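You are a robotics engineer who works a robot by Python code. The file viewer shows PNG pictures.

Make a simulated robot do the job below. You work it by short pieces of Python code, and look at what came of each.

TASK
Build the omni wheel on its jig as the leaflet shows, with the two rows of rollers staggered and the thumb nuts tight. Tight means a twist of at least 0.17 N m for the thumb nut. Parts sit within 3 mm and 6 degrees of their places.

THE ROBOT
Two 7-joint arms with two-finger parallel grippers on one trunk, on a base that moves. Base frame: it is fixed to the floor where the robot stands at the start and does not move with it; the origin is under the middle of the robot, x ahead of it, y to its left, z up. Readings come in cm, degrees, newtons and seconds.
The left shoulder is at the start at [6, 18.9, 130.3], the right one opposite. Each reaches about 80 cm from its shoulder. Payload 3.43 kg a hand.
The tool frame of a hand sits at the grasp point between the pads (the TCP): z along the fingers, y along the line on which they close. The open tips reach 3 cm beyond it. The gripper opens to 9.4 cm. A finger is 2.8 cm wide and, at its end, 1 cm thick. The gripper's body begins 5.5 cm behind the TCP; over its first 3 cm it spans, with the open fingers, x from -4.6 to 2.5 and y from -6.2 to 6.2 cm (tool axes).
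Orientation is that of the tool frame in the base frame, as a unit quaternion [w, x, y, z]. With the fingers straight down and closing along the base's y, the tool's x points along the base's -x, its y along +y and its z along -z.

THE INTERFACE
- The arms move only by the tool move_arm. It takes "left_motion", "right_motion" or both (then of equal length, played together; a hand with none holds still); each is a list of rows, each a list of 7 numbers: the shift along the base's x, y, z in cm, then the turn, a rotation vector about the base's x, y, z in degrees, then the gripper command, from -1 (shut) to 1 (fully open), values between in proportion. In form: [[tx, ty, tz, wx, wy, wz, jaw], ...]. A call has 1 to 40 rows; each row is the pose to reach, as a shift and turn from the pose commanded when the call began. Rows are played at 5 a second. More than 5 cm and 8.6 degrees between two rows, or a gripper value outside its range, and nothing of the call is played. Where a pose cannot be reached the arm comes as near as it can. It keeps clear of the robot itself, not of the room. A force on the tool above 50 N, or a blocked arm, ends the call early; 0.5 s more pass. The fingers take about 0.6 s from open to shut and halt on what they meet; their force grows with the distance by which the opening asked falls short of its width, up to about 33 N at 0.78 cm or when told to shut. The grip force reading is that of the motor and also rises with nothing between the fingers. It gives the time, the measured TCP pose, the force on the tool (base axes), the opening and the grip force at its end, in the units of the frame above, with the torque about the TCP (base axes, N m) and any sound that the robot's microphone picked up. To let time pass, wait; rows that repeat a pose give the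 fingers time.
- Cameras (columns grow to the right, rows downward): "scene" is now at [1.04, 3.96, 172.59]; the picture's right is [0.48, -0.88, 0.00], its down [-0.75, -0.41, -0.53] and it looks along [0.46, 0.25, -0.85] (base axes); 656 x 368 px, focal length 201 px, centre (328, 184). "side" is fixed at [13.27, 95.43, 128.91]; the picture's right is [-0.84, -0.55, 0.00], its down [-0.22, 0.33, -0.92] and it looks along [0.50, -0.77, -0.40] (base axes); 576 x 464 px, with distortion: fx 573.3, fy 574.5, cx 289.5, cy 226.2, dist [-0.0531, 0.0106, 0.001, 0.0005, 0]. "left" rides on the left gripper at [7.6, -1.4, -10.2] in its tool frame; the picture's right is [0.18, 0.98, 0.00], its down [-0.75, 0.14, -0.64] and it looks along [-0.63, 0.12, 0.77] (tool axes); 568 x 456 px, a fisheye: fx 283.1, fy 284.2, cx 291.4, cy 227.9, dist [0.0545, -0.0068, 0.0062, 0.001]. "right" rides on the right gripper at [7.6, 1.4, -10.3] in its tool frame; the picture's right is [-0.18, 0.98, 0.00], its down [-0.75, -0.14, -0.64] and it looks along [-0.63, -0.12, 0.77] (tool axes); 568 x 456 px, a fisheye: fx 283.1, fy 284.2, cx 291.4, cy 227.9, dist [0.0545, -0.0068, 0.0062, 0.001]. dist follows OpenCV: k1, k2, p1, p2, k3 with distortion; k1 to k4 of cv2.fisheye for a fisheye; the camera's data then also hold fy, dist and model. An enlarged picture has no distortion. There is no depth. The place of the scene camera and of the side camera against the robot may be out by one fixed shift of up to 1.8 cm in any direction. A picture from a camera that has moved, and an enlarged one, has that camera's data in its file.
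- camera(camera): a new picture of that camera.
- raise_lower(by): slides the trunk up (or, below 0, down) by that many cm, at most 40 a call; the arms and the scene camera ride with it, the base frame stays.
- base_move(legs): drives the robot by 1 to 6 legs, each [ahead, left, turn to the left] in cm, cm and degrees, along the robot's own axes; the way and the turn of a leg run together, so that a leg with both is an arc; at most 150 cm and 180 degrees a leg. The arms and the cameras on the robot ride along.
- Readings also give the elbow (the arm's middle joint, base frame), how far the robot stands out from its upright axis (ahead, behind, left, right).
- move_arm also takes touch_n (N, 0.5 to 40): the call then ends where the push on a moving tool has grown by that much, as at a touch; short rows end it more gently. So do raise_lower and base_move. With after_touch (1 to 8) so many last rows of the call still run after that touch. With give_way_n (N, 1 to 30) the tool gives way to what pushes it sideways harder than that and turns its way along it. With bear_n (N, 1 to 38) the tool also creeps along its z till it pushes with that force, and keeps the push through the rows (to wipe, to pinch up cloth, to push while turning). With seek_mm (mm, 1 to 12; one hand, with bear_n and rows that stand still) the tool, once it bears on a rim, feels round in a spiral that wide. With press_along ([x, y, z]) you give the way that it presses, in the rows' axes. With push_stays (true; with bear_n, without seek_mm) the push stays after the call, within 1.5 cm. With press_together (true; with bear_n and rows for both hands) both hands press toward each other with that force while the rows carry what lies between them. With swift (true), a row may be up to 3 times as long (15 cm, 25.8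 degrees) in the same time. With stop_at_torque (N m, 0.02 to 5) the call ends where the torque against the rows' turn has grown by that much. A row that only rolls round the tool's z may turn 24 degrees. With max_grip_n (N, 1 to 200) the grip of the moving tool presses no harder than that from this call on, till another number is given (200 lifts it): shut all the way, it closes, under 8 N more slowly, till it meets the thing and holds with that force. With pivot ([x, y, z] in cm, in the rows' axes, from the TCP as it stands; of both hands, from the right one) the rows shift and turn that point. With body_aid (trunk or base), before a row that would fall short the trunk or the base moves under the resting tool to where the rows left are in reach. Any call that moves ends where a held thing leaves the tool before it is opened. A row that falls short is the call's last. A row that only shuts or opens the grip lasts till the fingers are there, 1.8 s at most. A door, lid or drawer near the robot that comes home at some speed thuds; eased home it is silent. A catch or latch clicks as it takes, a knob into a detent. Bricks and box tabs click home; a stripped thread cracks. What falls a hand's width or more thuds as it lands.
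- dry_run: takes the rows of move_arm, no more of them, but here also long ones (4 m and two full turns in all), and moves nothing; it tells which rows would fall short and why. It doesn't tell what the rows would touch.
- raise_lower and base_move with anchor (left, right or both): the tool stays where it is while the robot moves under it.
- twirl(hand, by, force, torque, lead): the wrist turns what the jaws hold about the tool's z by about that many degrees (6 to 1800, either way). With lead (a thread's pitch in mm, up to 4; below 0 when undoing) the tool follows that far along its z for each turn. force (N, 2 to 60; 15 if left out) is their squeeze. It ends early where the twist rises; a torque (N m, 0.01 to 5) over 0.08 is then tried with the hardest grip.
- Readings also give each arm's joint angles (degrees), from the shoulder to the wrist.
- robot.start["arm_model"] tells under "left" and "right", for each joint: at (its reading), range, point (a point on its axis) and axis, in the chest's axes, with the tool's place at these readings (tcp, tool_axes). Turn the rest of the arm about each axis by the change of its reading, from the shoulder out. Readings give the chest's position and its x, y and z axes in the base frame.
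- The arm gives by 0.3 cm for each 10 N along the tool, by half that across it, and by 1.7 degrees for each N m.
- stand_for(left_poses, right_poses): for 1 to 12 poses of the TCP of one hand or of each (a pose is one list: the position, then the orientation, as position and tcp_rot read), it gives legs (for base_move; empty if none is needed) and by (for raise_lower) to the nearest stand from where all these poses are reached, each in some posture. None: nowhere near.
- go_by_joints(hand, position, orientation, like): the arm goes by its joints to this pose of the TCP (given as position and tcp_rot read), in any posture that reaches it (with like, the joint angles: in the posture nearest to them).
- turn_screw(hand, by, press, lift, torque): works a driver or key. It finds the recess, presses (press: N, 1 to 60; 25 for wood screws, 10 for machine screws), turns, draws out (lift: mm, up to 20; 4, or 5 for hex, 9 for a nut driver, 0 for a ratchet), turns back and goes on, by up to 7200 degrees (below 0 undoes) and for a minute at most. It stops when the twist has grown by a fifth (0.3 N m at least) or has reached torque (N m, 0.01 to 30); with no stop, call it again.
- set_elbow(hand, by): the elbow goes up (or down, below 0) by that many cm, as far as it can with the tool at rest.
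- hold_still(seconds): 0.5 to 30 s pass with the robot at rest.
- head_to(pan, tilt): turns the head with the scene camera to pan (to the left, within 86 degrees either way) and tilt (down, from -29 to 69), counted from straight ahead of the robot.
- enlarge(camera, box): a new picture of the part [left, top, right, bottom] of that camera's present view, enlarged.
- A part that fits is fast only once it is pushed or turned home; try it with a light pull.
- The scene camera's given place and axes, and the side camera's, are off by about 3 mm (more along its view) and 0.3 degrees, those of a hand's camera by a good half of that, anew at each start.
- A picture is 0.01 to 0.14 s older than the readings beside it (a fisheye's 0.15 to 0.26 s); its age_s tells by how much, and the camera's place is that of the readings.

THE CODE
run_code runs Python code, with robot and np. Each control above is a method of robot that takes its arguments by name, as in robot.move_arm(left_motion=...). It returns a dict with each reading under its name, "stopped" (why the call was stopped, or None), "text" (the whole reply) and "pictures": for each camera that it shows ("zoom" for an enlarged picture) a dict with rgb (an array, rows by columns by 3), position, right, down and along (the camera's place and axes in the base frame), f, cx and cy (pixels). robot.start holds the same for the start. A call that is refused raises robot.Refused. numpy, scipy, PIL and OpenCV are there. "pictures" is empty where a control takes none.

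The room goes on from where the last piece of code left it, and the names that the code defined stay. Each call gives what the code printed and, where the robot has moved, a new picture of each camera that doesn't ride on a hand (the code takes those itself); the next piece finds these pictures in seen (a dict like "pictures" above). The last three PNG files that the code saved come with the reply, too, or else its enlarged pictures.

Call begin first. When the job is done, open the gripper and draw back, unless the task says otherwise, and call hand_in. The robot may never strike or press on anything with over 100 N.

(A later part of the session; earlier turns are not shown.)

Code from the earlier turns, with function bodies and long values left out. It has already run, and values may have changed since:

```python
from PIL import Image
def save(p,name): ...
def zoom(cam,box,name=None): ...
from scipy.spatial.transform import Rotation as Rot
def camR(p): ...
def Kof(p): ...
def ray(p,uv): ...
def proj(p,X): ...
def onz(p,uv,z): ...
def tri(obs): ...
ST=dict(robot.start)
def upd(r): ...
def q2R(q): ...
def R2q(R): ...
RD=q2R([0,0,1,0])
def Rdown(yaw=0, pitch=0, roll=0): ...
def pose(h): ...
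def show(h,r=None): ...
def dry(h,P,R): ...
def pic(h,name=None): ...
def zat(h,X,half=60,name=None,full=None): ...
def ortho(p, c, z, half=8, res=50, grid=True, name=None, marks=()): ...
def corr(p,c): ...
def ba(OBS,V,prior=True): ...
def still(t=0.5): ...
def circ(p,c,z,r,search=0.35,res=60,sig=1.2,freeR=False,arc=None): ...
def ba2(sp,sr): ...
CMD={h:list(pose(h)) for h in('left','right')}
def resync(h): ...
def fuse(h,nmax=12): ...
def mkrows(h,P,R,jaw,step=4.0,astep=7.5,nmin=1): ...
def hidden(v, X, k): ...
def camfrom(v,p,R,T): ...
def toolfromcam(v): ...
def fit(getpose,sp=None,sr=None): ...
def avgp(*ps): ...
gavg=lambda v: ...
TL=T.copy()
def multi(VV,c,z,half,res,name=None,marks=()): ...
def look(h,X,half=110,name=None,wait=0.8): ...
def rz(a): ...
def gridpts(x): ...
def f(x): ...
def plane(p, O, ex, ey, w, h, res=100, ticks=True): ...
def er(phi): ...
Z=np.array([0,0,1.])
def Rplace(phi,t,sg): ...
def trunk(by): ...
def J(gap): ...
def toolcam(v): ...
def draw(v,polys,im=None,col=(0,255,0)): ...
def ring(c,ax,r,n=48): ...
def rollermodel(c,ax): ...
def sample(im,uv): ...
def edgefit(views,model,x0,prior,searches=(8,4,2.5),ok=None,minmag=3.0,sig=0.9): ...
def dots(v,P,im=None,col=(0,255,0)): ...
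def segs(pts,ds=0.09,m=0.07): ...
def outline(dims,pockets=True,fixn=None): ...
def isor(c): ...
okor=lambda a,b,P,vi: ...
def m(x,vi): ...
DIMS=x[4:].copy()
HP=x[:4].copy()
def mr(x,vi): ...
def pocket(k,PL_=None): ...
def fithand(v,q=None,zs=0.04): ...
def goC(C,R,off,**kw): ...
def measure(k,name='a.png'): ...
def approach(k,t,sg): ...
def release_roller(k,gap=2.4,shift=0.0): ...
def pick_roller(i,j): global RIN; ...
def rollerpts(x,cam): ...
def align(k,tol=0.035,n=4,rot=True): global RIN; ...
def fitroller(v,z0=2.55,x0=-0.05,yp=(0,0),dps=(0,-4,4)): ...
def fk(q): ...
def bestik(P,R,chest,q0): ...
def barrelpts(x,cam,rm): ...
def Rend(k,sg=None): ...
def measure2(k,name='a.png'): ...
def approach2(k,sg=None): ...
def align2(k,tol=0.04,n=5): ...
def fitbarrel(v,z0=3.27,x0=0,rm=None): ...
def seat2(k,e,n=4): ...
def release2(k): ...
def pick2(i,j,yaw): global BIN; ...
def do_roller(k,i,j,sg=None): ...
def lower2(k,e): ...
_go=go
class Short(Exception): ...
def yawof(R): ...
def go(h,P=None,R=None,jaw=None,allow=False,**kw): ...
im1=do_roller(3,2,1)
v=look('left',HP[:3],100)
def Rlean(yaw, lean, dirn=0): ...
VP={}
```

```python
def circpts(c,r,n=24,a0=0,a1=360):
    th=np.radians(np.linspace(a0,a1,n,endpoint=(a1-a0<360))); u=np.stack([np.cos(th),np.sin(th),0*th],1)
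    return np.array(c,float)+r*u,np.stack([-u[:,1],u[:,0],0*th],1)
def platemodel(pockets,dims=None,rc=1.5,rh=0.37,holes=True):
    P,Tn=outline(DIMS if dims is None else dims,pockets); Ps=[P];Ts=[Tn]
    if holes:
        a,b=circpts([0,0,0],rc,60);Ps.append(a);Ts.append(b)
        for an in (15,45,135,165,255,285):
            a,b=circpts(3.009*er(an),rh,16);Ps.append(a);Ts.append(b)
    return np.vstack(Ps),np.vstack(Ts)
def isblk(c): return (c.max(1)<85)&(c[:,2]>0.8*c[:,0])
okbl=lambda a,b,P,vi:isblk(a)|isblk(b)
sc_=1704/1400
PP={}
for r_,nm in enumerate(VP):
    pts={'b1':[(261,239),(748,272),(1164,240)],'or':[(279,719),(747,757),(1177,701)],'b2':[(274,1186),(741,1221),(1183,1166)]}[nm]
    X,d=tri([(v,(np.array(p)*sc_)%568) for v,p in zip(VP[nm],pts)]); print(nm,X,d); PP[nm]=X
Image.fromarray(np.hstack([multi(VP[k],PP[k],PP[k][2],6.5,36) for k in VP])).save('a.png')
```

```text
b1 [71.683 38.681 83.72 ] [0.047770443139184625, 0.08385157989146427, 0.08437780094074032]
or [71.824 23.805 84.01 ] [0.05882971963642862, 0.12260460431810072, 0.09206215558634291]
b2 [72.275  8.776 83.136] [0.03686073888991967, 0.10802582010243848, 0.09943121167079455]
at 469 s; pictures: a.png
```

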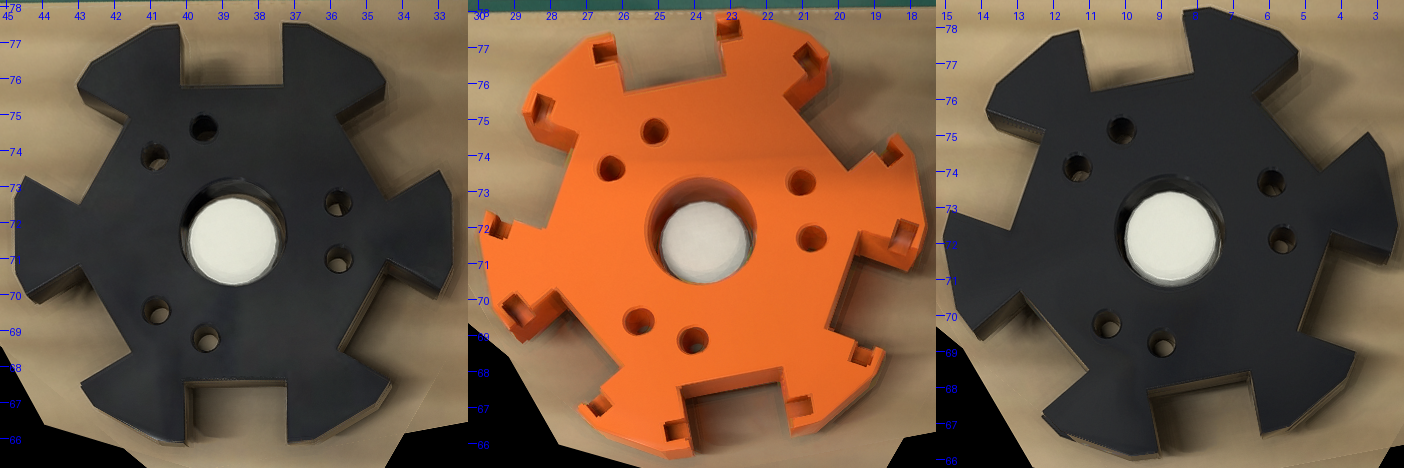

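```python
def fitplate(views,x0,black,pockets,prior=(.4,.4,.4,4),searches=(16,10,6,3),free=False):
    def mm(x,vi):
        P,Tn=platemodel(pockets,None,x[4],x[5]); R=Rot.from_euler('z',x[3],degrees=True); v=views[vi]
        d=x[6:].reshape(-1,3)[vi]
        return camfrom(v,v['P']+d,v['R'],TL),R.apply(P)+x[:3],R.apply(Tn)
    x,info=edgefit(views,mm,list(x0)+[1.5,.37]+[0]*3*len(views),list(prior)+[.05,.03]+[.05]*3*len(views),searches=searches,ok=okbl if black else okor,minmag=1.5)
    return x,info,[dots(*mm(x,i)[:2]) for i in range(len(views))],[mm(x,i)[0] for i in range(len(views))]
PQ={};ims=[];VPC={}
for nm,x0 in [('b1',[71.75,38.7,83.6,1]),('or',[71.85,23.8,84.1,9.5]),('b2',[72.1,8.8,83.5,10])]:
    x,info,im,cs=fitplate(VP[nm],x0,nm!='or',nm=='or'); print(nm,x[:6],x[6:],info); PQ[nm]=x[:6]; ims.append(im[0]); VPC[nm]=cs
Image.fromarray(np.hstack(ims)).save('a.png')
ims=[]
for nm in VP:
    cands=[];q=PQ[nm]
    for v in VPC[nm]:
        for k in range(6):
            for sg in(1,-1):
                phi=q[3]+60*k; O=q[:3]+5.0*er(phi)+sg*1.417*er(phi+90)
                d=v['position']-O; uv=proj(v,O)
                if uv.min()<40 or uv.max()>520: continue
                cands.append((-(d@(-sg*er(phi+90)))/np.linalg.norm(d),v,phi,O))
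    cands.sort(key=lambda c:c[0]); ims.append(np.hstack([plane(v,O,er(phi),Z,3,3) for _,v,phi,O in cands[:3]]))
Image.fromarray(np.vstack(ims)).save('b.png')
```

```text
b1 [71.613 38.673 83.916  0.745  1.441  0.394] [-0.006 -0.018 -0.013  0.047  0.04   0.001 -0.038 -0.021  0.007] {'n': 1934, 'inl': 1623, 'med': 0.31}
or [71.724 23.742 84.412 10.718  1.452  0.349] [ 0.014 -0.054 -0.025  0.01   0.069  0.003 -0.023 -0.014  0.017] {'n': 2117, 'inl': 2025, 'med': 0.27}
b2 [71.946  8.699 83.874 10.663  1.151  0.357] [-0.008  0.026 -0.028  0.042  0.067 -0.019 -0.031 -0.091  0.041] {'n': 1882, 'inl': 1595, 'med': 0.29}
at 469 s; pictures: a.png, b.png
```

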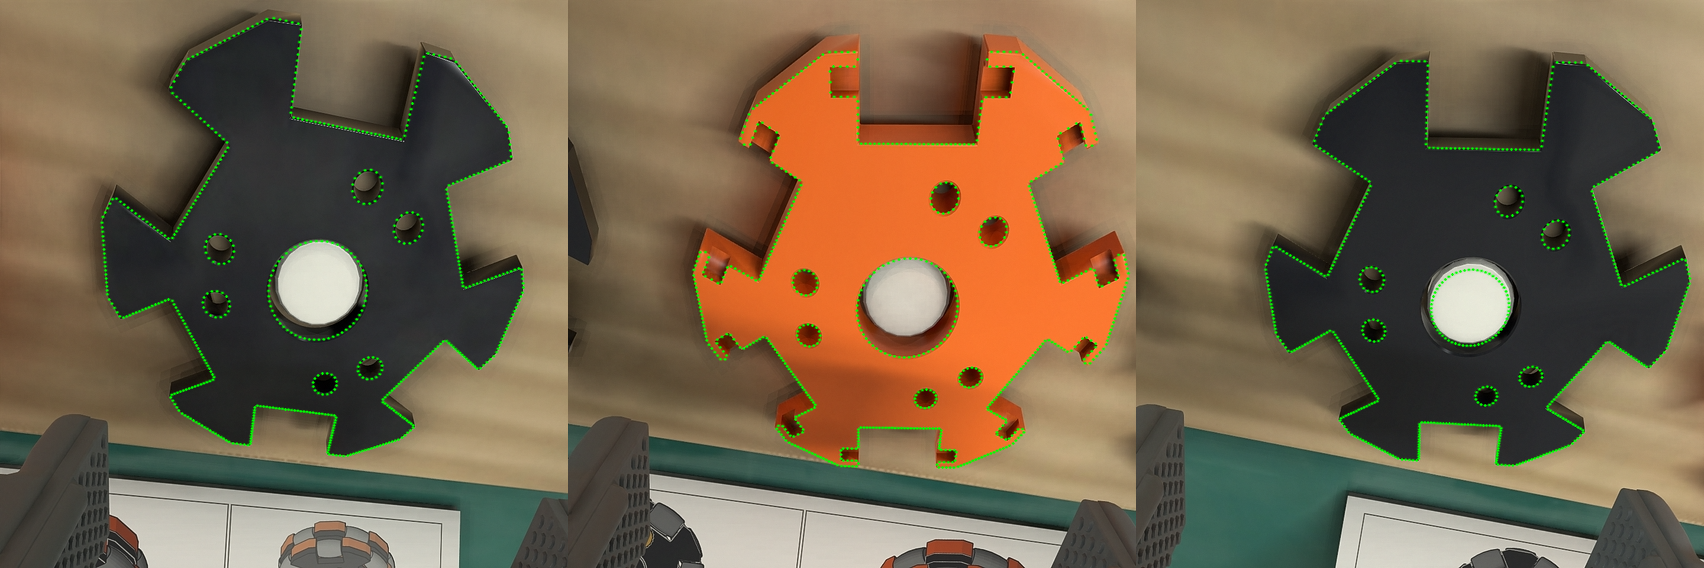

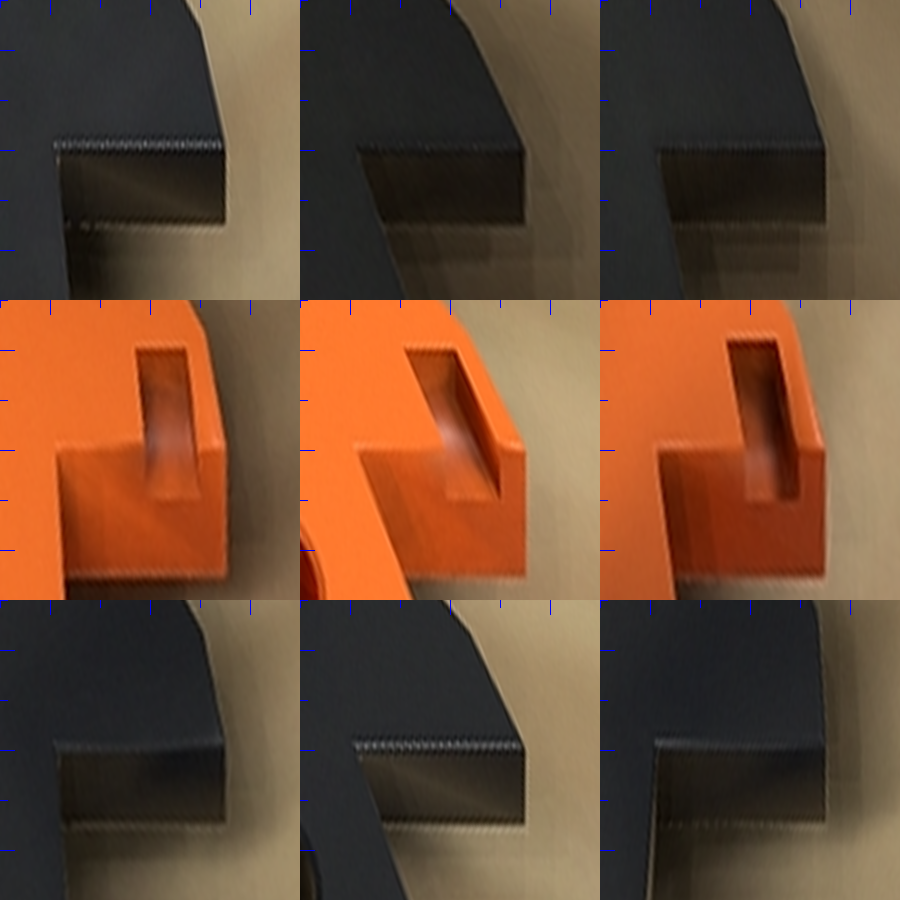

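```python
PQ['b1'][2]=83.93; PQ['b2'][2]=83.91; PQ['or'][2]=84.42
LEAN=25
def plate_grasp(q,yaw,d):
    R=Rdown(yaw,LEAN); P=np.array(q[:3])-0.5*er(yaw)+(3.228-d)*Z
    return P,R
def fitheld(v,Tin,black,prior=(.15,.15,.1,1.5,1.5,1.5),searches=(12,7,4,2.5)):
    # Tin: (p,R) of the plate's top centre in the tool frame
    tc=toolcam(v); P0,T0=platemodel(not black,None,1.46,0.36)
    def mm(x,vi):
        R=Tin[1]*Rot.from_rotvec(x[3:],degrees=True); return tc,R.apply(P0)+Tin[0]+Tin[1].apply(x[:3]),R.apply(T0)
    x,info=edgefit([v],mm,np.zeros(6),prior,searches=searches,ok=okbl if black else okor,minmag=1.5)
    return (Tin[0]+Tin[1].apply(x[:3]),Tin[1]*Rot.from_rotvec(x[3:],degrees=True)),x,info,dots(*mm(x,0)[:2])
def intool(q,P,R): return R.inv().apply(np.array(q[:3])-P),R.inv()*Rot.from_euler('z',q[3],degrees=True)
q=PQ['b1']; Pg,Rg=plate_grasp(q,q[3]+30,0.6)
go('left',[68,25,99],Rlean(0,20),quiet=True)
go('left',Pg+[0,0,8],Rg,jaw=J(9.1),hold=1,quiet=True); still(.5); resync('left')
for hgt in(5,3,1.2):
    go('left',Pg+[0,0,hgt],Rg,hold=1,quiet=True); still(.5); fuse('left')
v=look('left',q[:3]-2*er(q[3]+30),150)
Tin,x,info,im=fitheld(v,intool(q,v['P'],v['R']),True); print(x,info,v['P']-Pg,ST['left_joint angles'])
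Image.fromarray(im).save('a.png'); zat('side',q[:3]+Z,55,'b.png');
```

```text
[ 0.075 -0.015 -0.02  -0.159  0.139 -0.096] {'n': 629, 'inl': 550, 'med': 0.33} [-0.013 -0.002  1.188] [19.2, 58.8, 35.0, 55.9, -41.9, 7.5, 52.4]
at 479 s; pictures: scene, side, a.png, b.png
```

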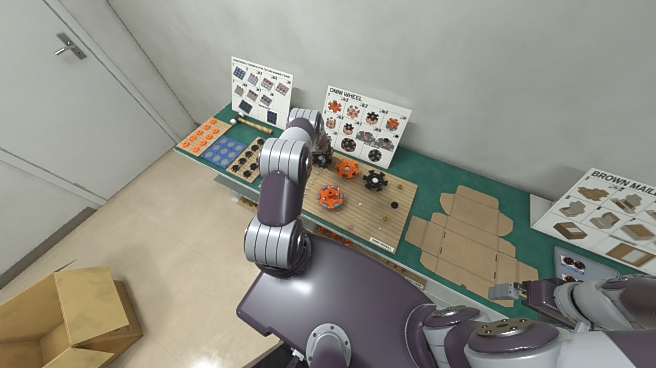

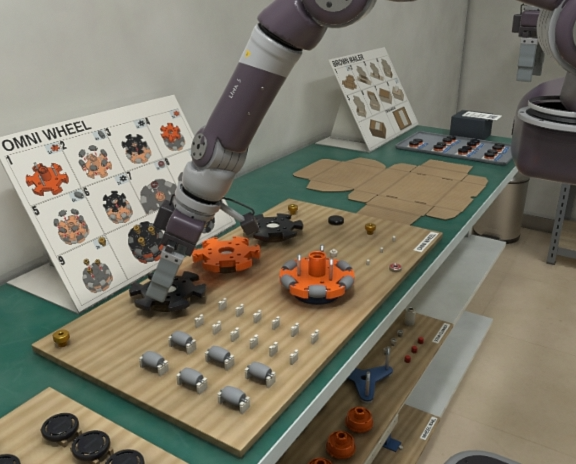

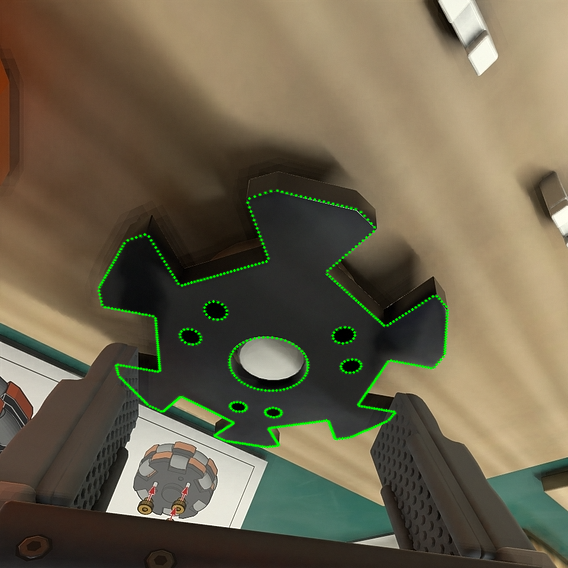

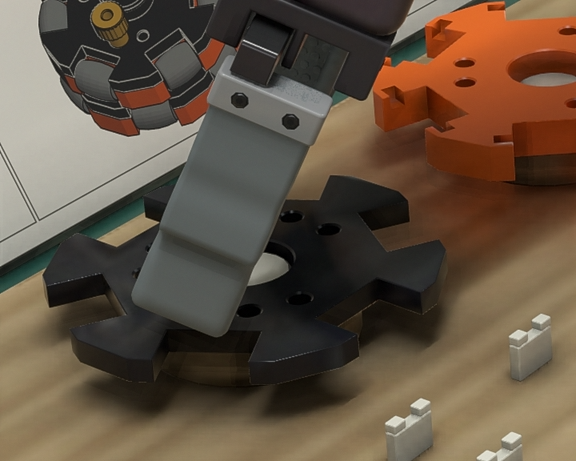

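```python
r=go('left',Pg+[0.05,0,0],Rg,step=.3,hold=1,touch_n=3); assert not r['stopped']
a=zat('side',q[:3]+Z*.5,45)
go('left',None,None,jaw=-1,hold=3,max_grip_n=30); still(.5); show('left')
v=look('left',q[:3]-2*er(q[3]+30),150,wait=0)
Tin,x,info,im=fitheld(v,intool(q,v['P'],v['R']),True); print(x,info)
go('left',CMD['left'][0]+[0,0,2],None,step=.3,hold=1,touch_n=6)
v=look('left',q[:3]-2*er(q[3]+30)+2*Z,150); show('left')
Tin2,x,info,im=fitheld(v,Tin,True); print(x,info)
b=zat('side',q[:3]+Z*1.5,45)
Image.fromarray(im).save('a.png');Image.fromarray(np.hstack([a['rgb'],b['rgb']])).save('b.png')
```

```text
left p [71.12 38.37 86.51] ypr [ 30.51 -24.91   0.03] F [-0.4, 0.7, -0.5] M [0.02, 0.01, 0.01] gap 9.1 g 0.0 stop: None t 479.9
left p [71.07 38.29 86.51] ypr [ 30.39 -24.81   0.09] F [-0.3, 0.5, 0.4] M [-0.01, -0.03, -0.01] gap 8.01 g 33.1 stop: None t 481.1
left p [71.07 38.29 86.51] ypr [ 30.39 -24.81   0.09] F [-0.3, 0.3, 0.2] M [-0.03, -0.01, 0.0] gap 8.01 g 33.9 stop: None t 481.6
[ 0.018  0.037 -0.032  0.141  0.306  0.072] {'n': 601, 'inl': 497, 'med': 0.38}
left p [71.13 38.42 88.63] ypr [ 30.39 -24.81   0.09] F [0.5, -0.4, 0.1] M [-0.01, -0.02, 0.0] gap 8.01 g 33.0 stop: None t 483.4
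left p [71.15 38.43 88.64] ypr [ 30.39 -24.81   0.09] F [0.5, -0.7, -1.2] M [-0.02, 0.02, 0.04] gap 8.01 g 32.7 stop: None t 484.2
[-0.002  0.003 -0.005 -0.08  -0.013 -0.146] {'n': 601, 'inl': 497, 'med': 0.34}
at 484 s; pictures: scene, side, a.png, b.png
```

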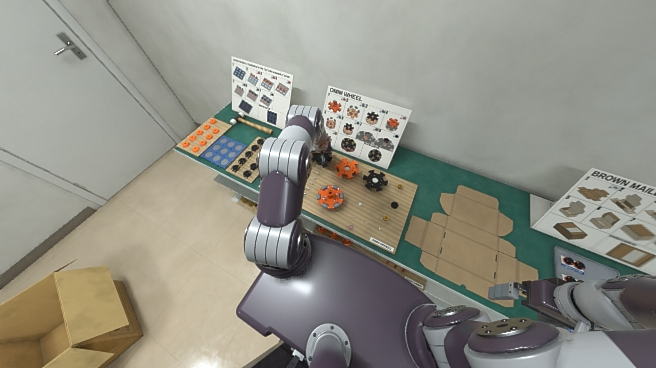

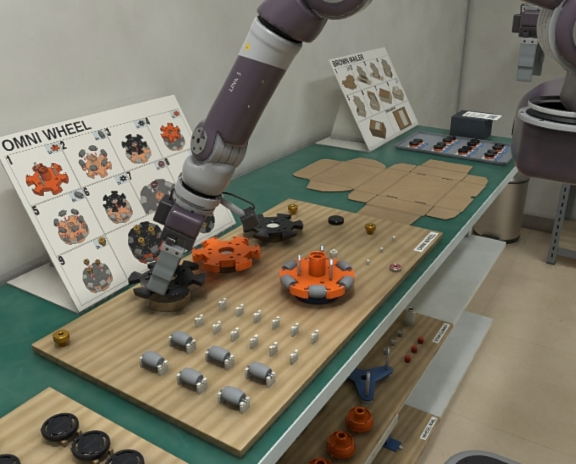

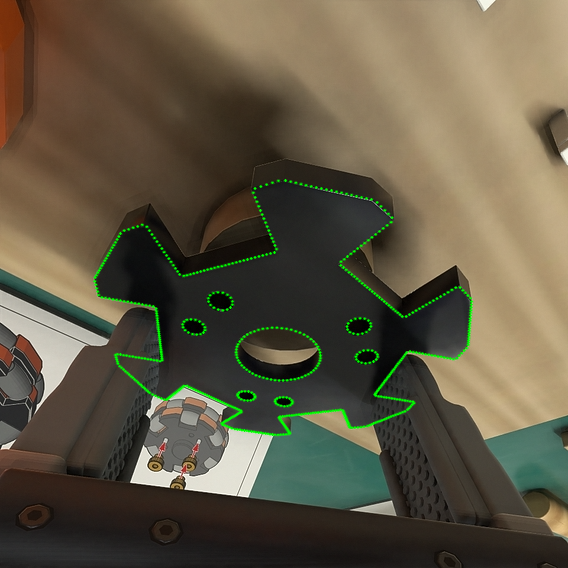

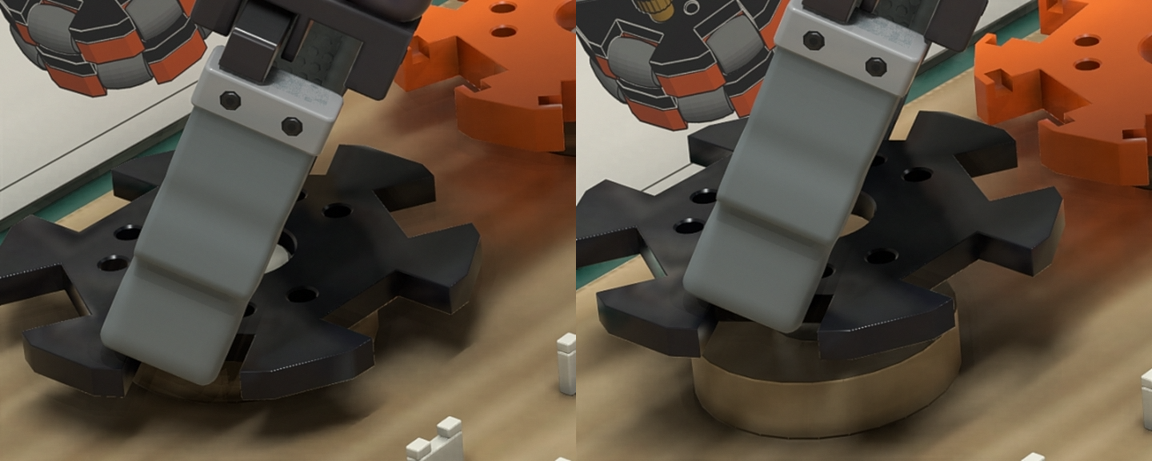

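```python
TIN=Tin2
def hand_for(q,Tin=None):
    Tin=TIN if Tin is None else Tin
    R=Rot.from_euler('z',q[3],degrees=True)*Tin[1].inv(); return np.array(q[:3])-R.apply(Tin[0]),R
TH=0.78
def tgt(zbot,ang): return np.array([HP[0],HP[1],zbot+TH,ang])
go('left',CMD['left'][0]+[0,0,8],None,step=2,quiet=True)
go('left',*hand_for(tgt(93,HP[3])),step=2.5,hold=1); still(.5); resync('left'); print(ST['left_joint angles'])
for zb in (91.5,90.3,89.4):
    go('left',*hand_for(tgt(zb,HP[3])),step=.6,hold=1,quiet=True,touch_n=4); still(.5); fuse('left')
v=look('left',HP[:3]-3*er(30.7)+2.5*Z,150)
P,R,dx,info,im=fithand(v); print(dx,info)
T2,x,info,im2=fitheld(v,TIN,True); print(x,info)
print('plate',P+R.apply(T2[0])-HP[:3],(R*T2[1]).as_euler('ZYX',degrees=True),ST['left_joint angles'])
Image.fromarray(np.hstack([im,im2])).save('a.png'); zat('side',HP[:3]+3*Z,55,'b.png');
```

```text
left p [52.48 23.   96.57] ypr [ 30.52 -25.02  -0.  ] F [0.2, 0.2, 0.2] M [-0.02, -0.01, -0.05] gap 8.01 g 33.0 stop: None t 488.1
[-0.7, -16.4, 96.3, 79.1, -93.3, 12.8, 122.1]
[ 0.055  0.034 -0.017  0.052 -0.02  -0.03 ] {'n': 323, 'inl': 274, 'med': 0.3}
[-0.01  -0.01   0.005  0.017 -0.011  0.035] {'n': 596, 'inl': 477, 'med': 0.35}
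plate [0.034 0.228 5.164] [ 0.801  0.037 -0.072] [0.4, -4.5, 95.4, 74.0, -119.5, 13.9, 148.2]
at 494 s; pictures: scene, side, a.png, b.png
```

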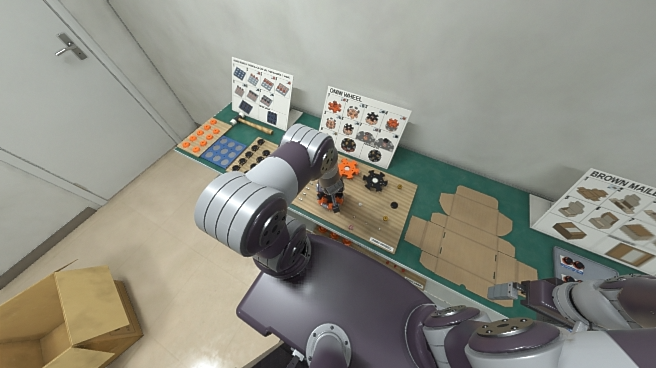

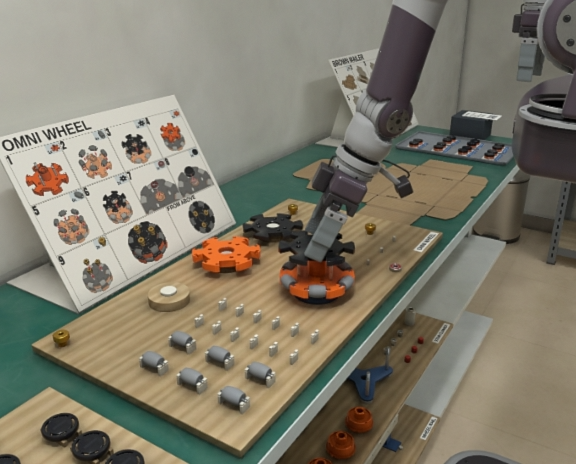

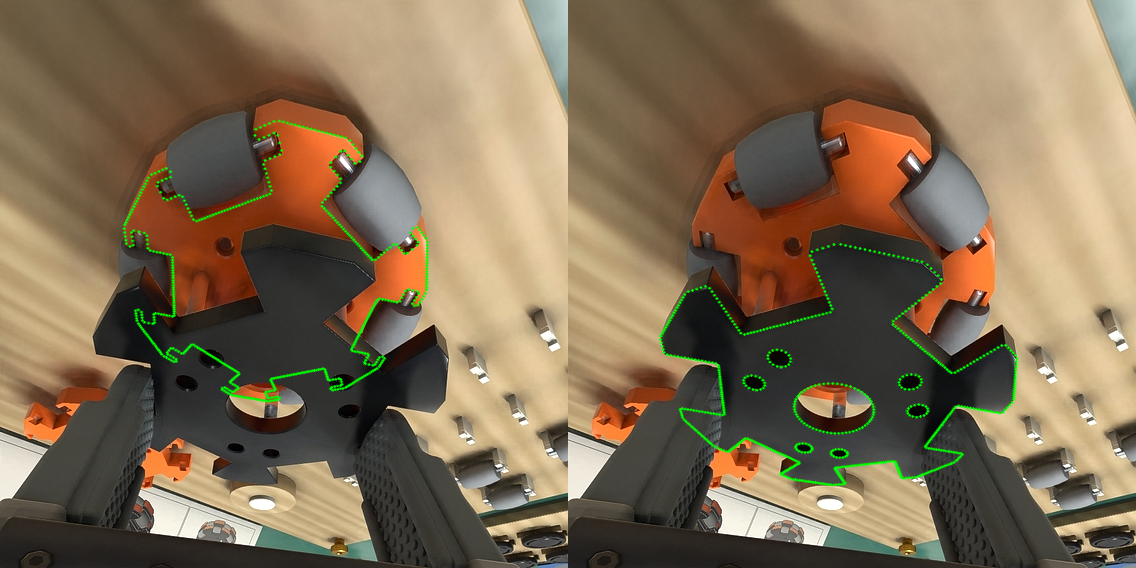

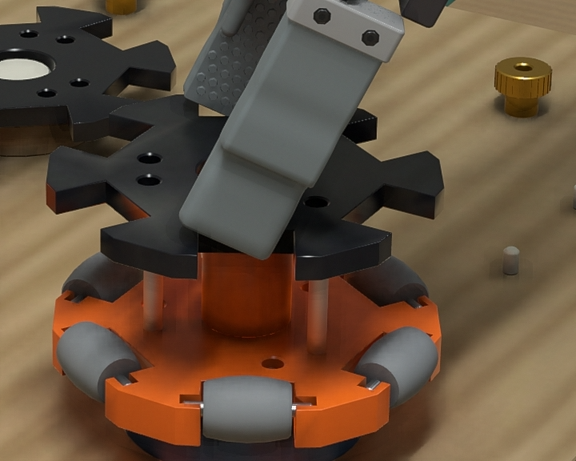

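```python
go('left',CMD['left'][0]+[0,0,5],None,step=1.5,quiet=True)
go('left',[55,23.5,101],Rdown(30,12),step=2,astep=4,quiet=True,allow=True); print(ST['left_joint angles'])
go('left',[55,23.5,101],Rdown(20,0),step=2,astep=3,hold=3,allow=True); print(ST['left_joint angles'])
r=upd(robot.set_elbow(hand='left',by=10)); print(ST['left_joint angles'],ST['left_elbow'],r['stopped'])
```

```text
[4.8, 33.3, 11.1, 124.4, -88.5, 4.9, 113.3]
left p [ 55.07  23.59 100.97] ypr [20.15 -0.09 -0.13] F [0.0, -0.4, -0.1] M [0.02, 0.0, -0.01] gap 8.01 g 32.7 stop: None t 498.7
[7.8, 48.2, -13.5, 128.2, 0.5, 17.0, 11.9]
[7.8, 48.2, -13.5, 128.2, 0.5, 17.0, 11.9] [43.77, 22.0, 146.56] None
at 499 s; pictures: scene, side
```

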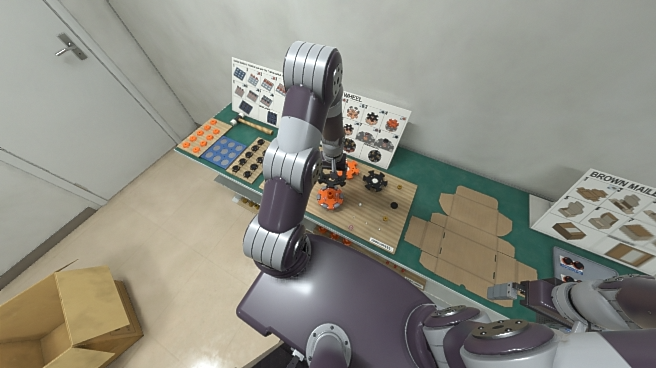

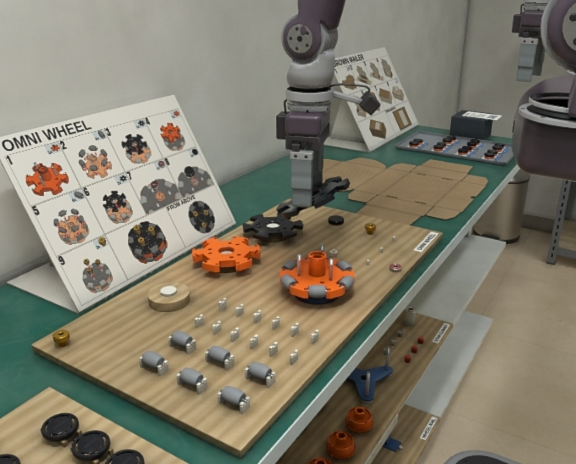

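```python
ANG=HP[3]-120
go('left',[54,23.5,101],Rdown(-89,0),astep=6,quiet=True)
go('left',*hand_for(tgt(94,ANG)),step=2,astep=4,hold=1); still(.5); resync('left'); print(ST['left_joint angles'])
for zb in (92,90.5,89.4):
    go('left',*hand_for(tgt(zb,ANG)),step=.6,hold=1,quiet=True,touch_n=4); still(.5); fuse('left')
def measure_plate(black,ang,name='a.png',ref=None):
    global TIN
    yaw=yawof(CMD['left'][1])
    v=look('left',HP[:3]-3*er(yaw)+2.5*Z,150)
    P,R,dx,info,im=fithand(v,ref)
    T2,x,info2,im2=fitheld(v,TIN,black); TIN=T2
    c=P+R.apply(T2[0]); eu=(R*T2[1]).as_euler('ZYX',degrees=True)
    e=np.r_[c[:2]-HP[:2],c[2]-TH]; w=(Rot.from_euler('z',ang,degrees=True)*(R*T2[1]).inv()).as_rotvec(degrees=True)
    print('hand fix',dx[:3],info,'slip',x,info2); print('plate err xy',e[:2],'bottom z %.2f'%e[2],'turn needed',w)
    if name: Image.fromarray(np.hstack([im,im2])).save(name)
    return e,w
def fixplate(e,w,dz=0,rot=True,**kw):
    p,R=CMD['left']; c=p+R.apply(TIN[0])-[e[0],e[1],-dz]; R2=Rot.from_rotvec(w,degrees=True)*R if rot else R
    return go('left',c-R2.apply(TIN[0]),R2,hold=1,quiet=True,**kw)
for it in range(4):
    e,w=measure_plate(True,ANG)
    if np.hypot(*e[:2])<0.04 and np.linalg.norm(w)<0.5: break
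    fixplate(e,w,rot=np.linalg.norm(w)>0.4)
print(ST['left_joint angles']); zat('side',HP[:3]+3*Z,55,'b.png');
```

```text
left p [53.21 23.93 97.39] ypr [-89.24 -25.4   -0.42] F [0.3, -0.1, -0.7] M [-0.02, 0.0, 0.04] gap 8.01 g 33.7 stop: None t 506.1
[22.9, 53.5, -4.0, 119.6, 49.7, 31.2, -159.6]
hand fix [ 0.093  0.027 -0.072] {'n': 309, 'inl': 283, 'med': 0.21} slip [-0.015 -0.017 -0.002 -0.199  0.358  0.091] {'n': 601, 'inl': 518, 'med': 0.28}
plate err xy [-0.06   0.138] bottom z 89.34 turn needed [-0.479 -0.071 -0.189]
hand fix [ 0.004 -0.043 -0.041] {'n': 318, 'inl': 283, 'med': 0.22} slip [ 0.001  0.004 -0.003 -0.026 -0.014 -0.022] {'n': 594, 'inl': 513, 'med': 0.3}
plate err xy [0.008 0.011] bottom z 89.33 turn needed [-0.06   0.012 -0.13 ]
[23.1, 60.0, -0.9, 114.6, 56.6, 28.4, -167.5]
at 514 s; pictures: scene, side, a.png, b.png
```

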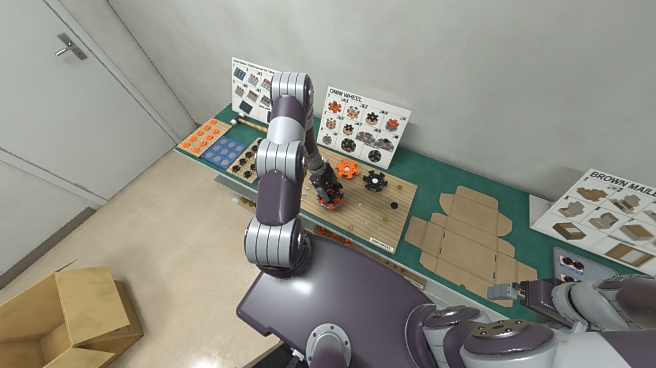

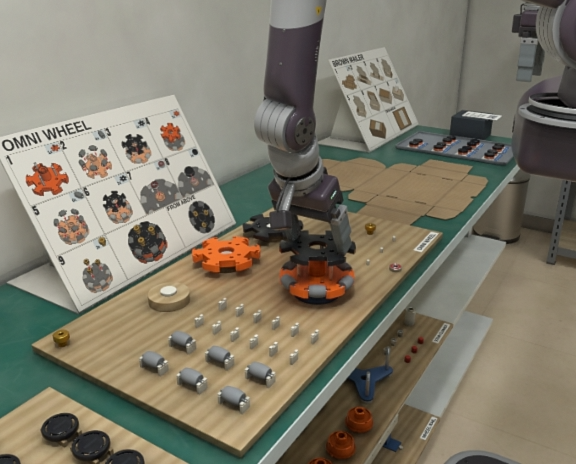

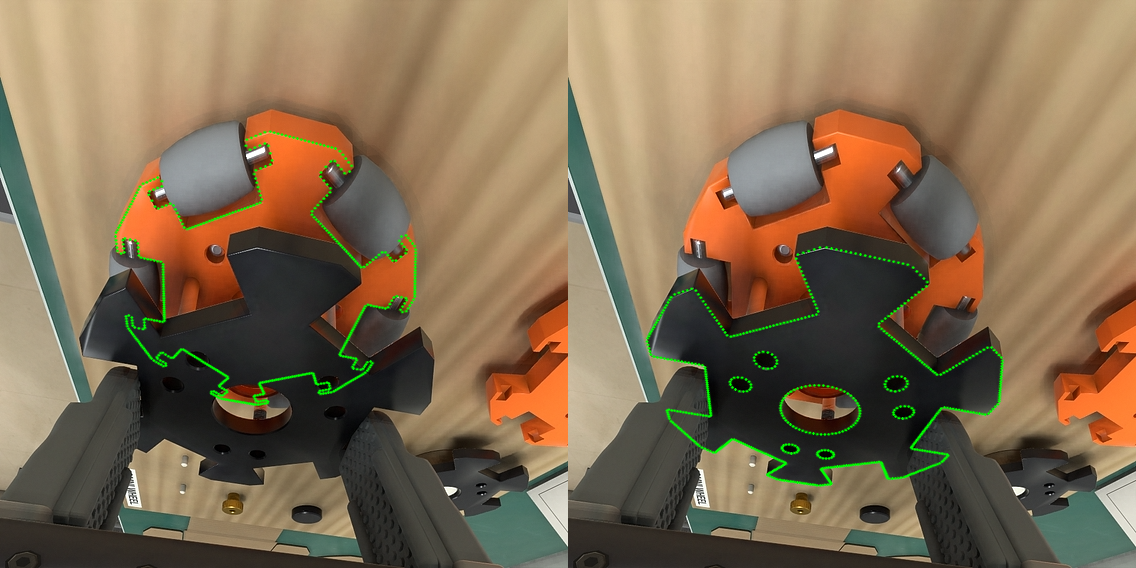

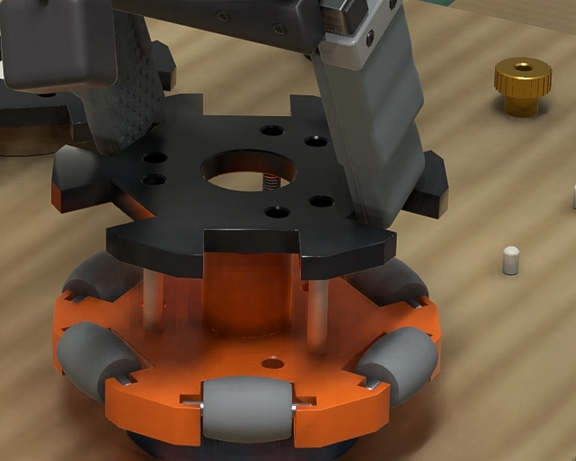

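```python
go('left',CMD['left'][0]+[0,0,2.5],None,step=1,quiet=True)
r=upd(robot.raise_lower(by=-10,anchor='left')); still(.5); print(r['stopped'],ST['chest position'],ST['left_joint angles']); show('left'); show('right')
resync('left'); resync('right')
r=upd(robot.set_elbow(hand='left',by=-3)); print(ST['left_joint angles'],ST['left_elbow'],r['stopped'])
for zb in (91,90,89.3):
    go('left',*hand_for(tgt(zb,ANG)),step=.6,hold=1,quiet=True,touch_n=4); still(.5); fuse('left')
for it in range(4):
    e,w=measure_plate(True,ANG)
    if np.hypot(*e[:2])<0.04 and np.linalg.norm(w)<0.5: break
    fixplate(e,w,rot=np.linalg.norm(w)>0.4)
print(ST['left_joint angles'])
```

```text
None [14.29, -0.02, 114.72] [23.0, 40.7, -5.4, 123.3, 39.5, 38.6, -147.2]
left p [53.07 24.   95.28] ypr [-89.13 -25.32  -0.2 ] F [0.4, 0.7, -1.1] M [0.0, 0.03, -0.01] gap 8.01 g 32.4 stop: None t 517.5
right p [ 36.14 -34.95 103.02] ypr [0.   0.   0.11] F [1.7, 0.0, 0.9] M [-0.02, 0.0, -0.02] gap 9.39 g 0.0 stop: None t 517.5
[23.0, 24.2, 19.5, 108.9, 35.4, 43.3, -141.6] [38.63, 26.78, 136.31] None
hand fix [ 0.009 -0.023 -0.002] {'n': 309, 'inl': 279, 'med': 0.23} slip [ 0.    -0.002  0.005 -0.002  0.033  0.002] {'n': 599, 'inl': 524, 'med': 0.28}
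plate err xy [ 0.004 -0.009] bottom z 89.25 turn needed [-0.031  0.065  0.235]
[23.0, 27.5, 21.4, 107.2, 37.3, 40.7, -144.8]
at 524 s; pictures: scene, side, a.png
```

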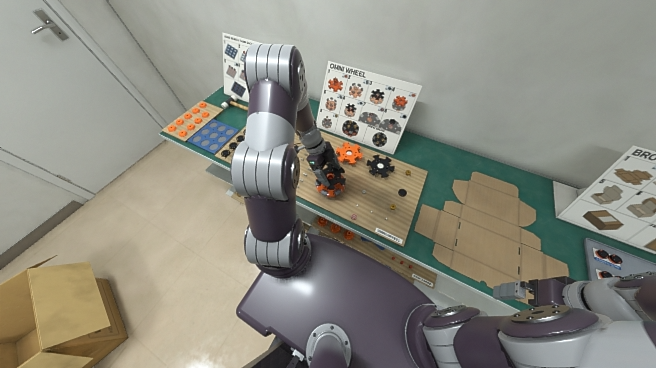

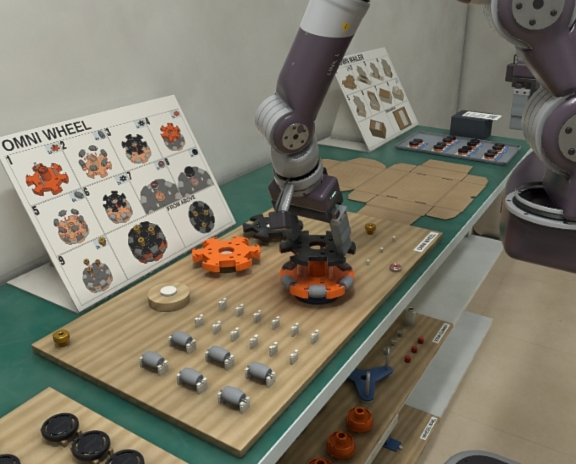

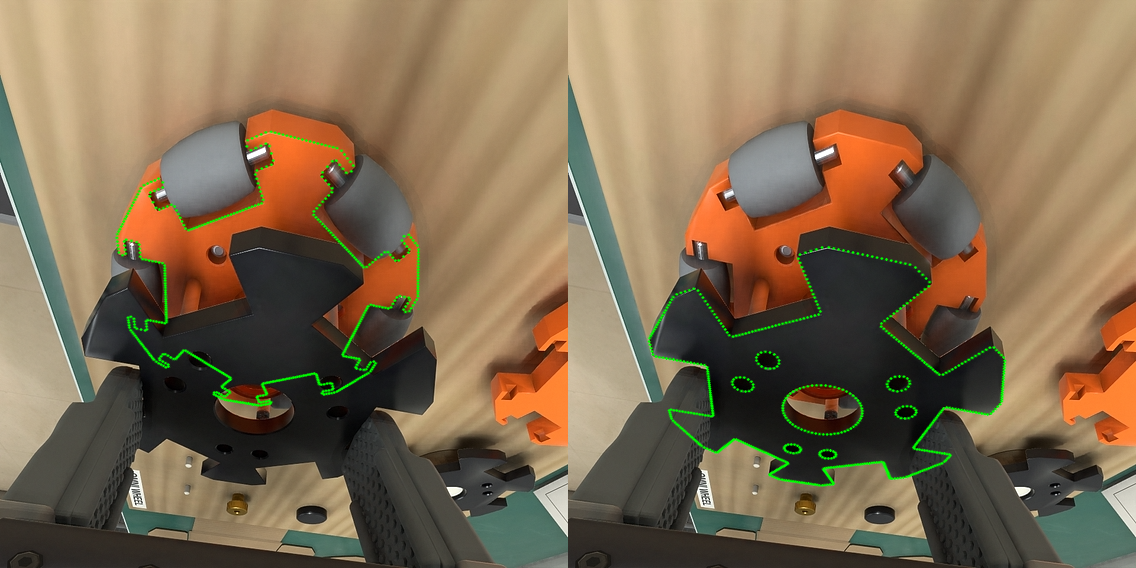

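```python
r=go('left',CMD['left'][0]-[0,0,1.4],None,step=.1,hold=1,touch_n=4)
e,w=measure_plate(True,ANG); show('left')
zat('side',HP[:3]+3*Z,55,'b.png');
```

```text
left p [53.18 24.03 91.38] ypr [-89.56 -25.5   -0.1 ] F [0.3, 0.2, -0.4] M [-0.02, -0.02, -0.02] gap 8.01 g 33.8 stop: None t 527.0
hand fix [ 0.054  0.031 -0.05 ] {'n': 280, 'inl': 225, 'med': 0.34} slip [ 0.002  0.003 -0.003 -0.    -0.03   0.027] {'n': 598, 'inl': 512, 'med': 0.28}
plate err xy [0.011 0.046] bottom z 87.88 turn needed [-0.049  0.034  0.112]
left p [53.18 24.02 91.4 ] ypr [-89.47 -25.48  -0.12] F [-1.1, -0.1, 0.0] M [0.03, 0.0, -0.02] gap 8.01 g 32.6 stop: None t 527.8
at 528 s; pictures: scene, side, a.png, b.png
```

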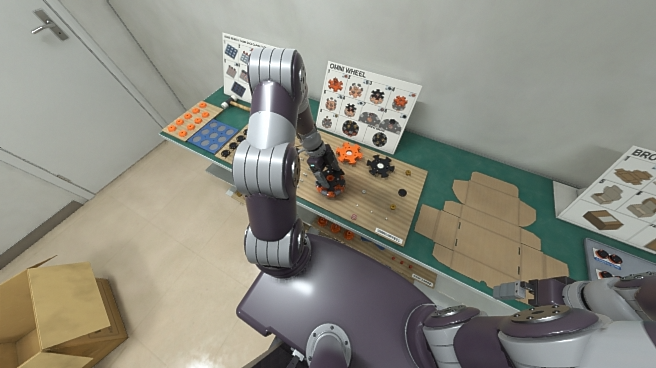

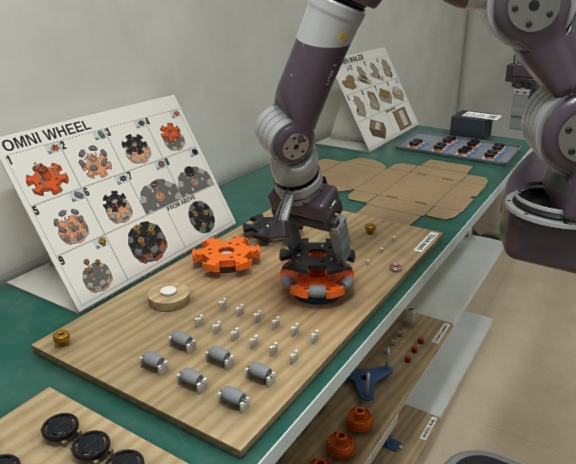

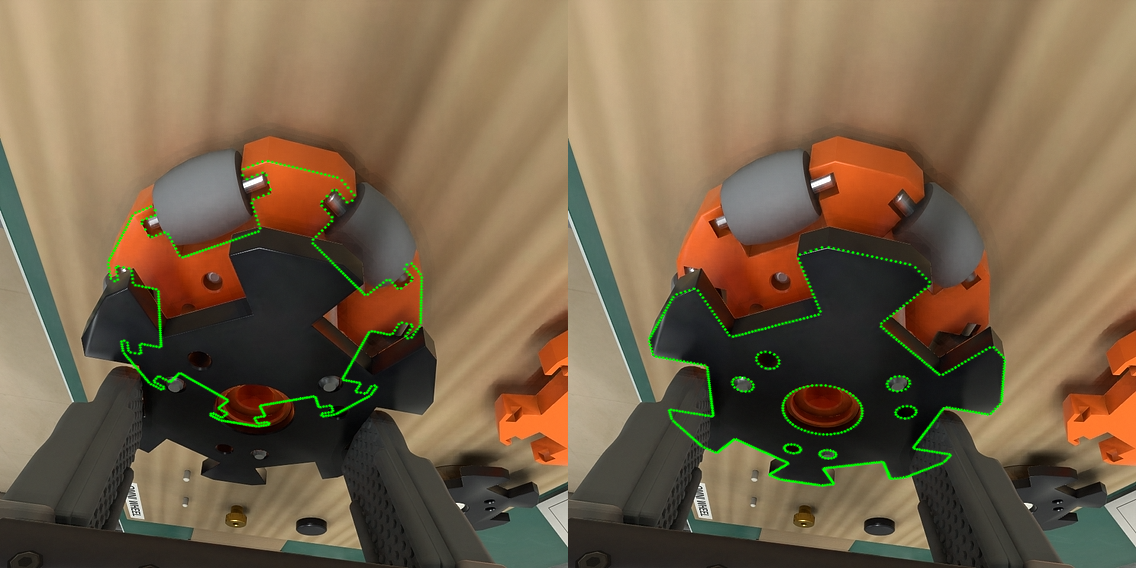

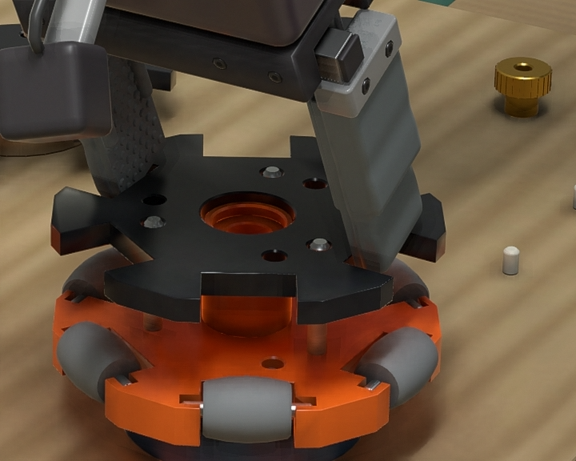

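```python
r=go('left',CMD['left'][0]-[0,0.03,e[2]-85.66],None,step=.15,hold=1,touch_n=5)
show('left'); zat('side',HP[:3]+1.5*Z,55,'b.png');
v=look('left',HP[:3]-2*er(-89)+Z,130,'a.png'); T2,x,info2,im2=fitheld(v,TIN,True); print(x,v['P']+v['R'].apply(T2[0]))
```

```text
left p [53.22 24.02 89.1 ] ypr [-89.74 -25.5   -0.06] F [0.5, -0.2, -1.0] M [-0.04, 0.0, 0.04] gap 8.01 g 33.4 stop: None t 531.4
left p [53.22 24.02 89.1 ] ypr [-89.74 -25.5   -0.06] F [0.5, -0.2, -1.0] M [-0.04, 0.0, 0.04] gap 8.01 g 33.4 stop: None t 531.4
[-0.009 -0.008  0.015 -0.134 -0.011 -0.02 ] [53.21  23.476 86.425]
at 532 s; pictures: scene, side, b.png, a.png
```

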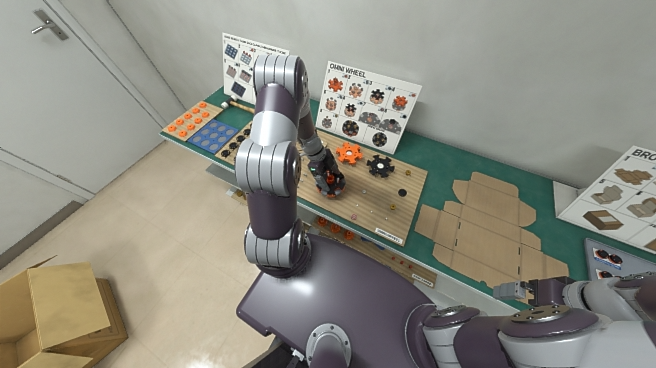

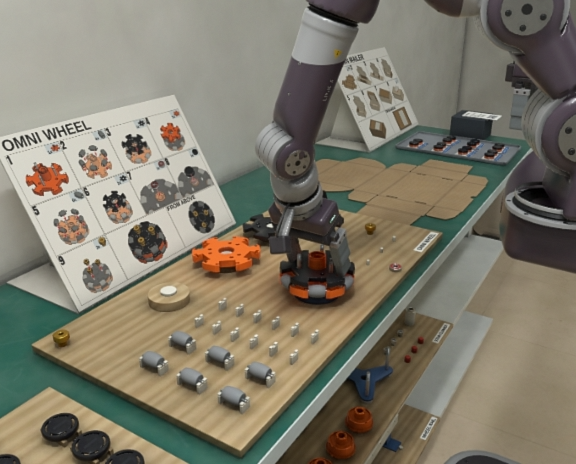

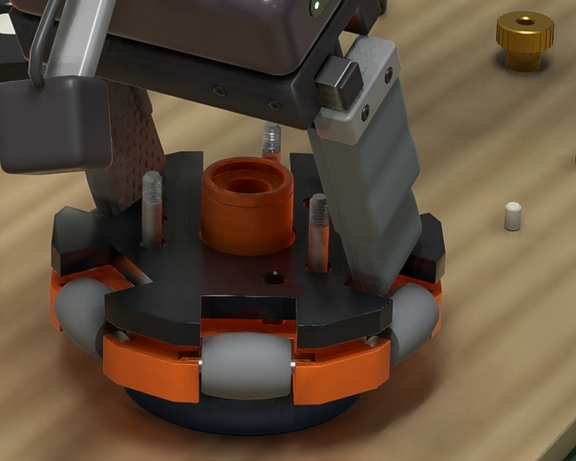

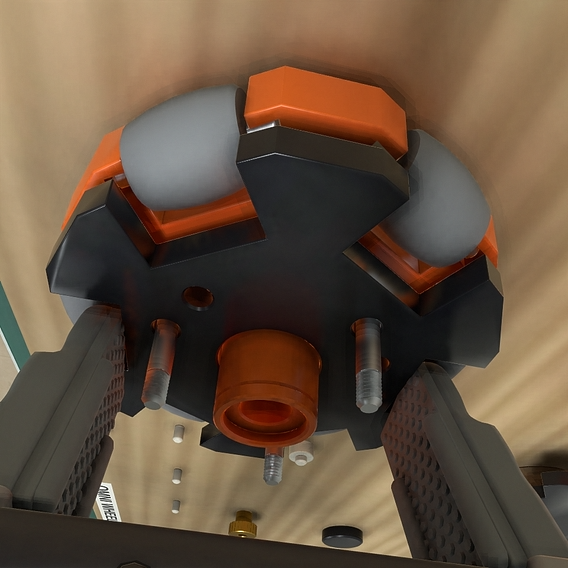

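```python
go('left',CMD['left'][0]-[0,0,0.05],None,hold=1,touch_n=3,quiet=True)
go('left',None,None,jaw=J(8.7),hold=3); still(.5)
go('left',CMD['left'][0]+[0,0,2],None,step=.5,quiet=True)
go('left',CMD['left'][0]+[0,0,7],None,step=2,hold=1,quiet=True)
zat('side',HP[:3]+1.0*Z,50,'b.png');
VS=[]
for yaw in(-90,0):
    go('left',[HP[0],HP[1],97],Rdown(yaw),jaw=1,hold=1,quiet=True); VS.append(look('left',HP[:3]+Z,110))
x,info,im,_=fitplate(VS,[HP[0],HP[1],85.8,HP[3]],True,False,prior=(.2,.2,.2,2),searches=(8,4,2.5)); print(x[:6],info)
Image.fromarray(np.hstack(im)).save('a.png')
```

```text
left p [53.2  24.03 89.05] ypr [-89.69 -25.83   0.1 ] F [0.0, 0.2, 0.4] M [-0.01, 0.0, 0.04] gap 8.72 g 0.1 stop: None t 533.9
[53.176 23.445 85.809  1.156  1.458  0.349] {'n': 1104, 'inl': 1015, 'med': 0.16}
at 544 s; pictures: scene, side, b.png, a.png
```

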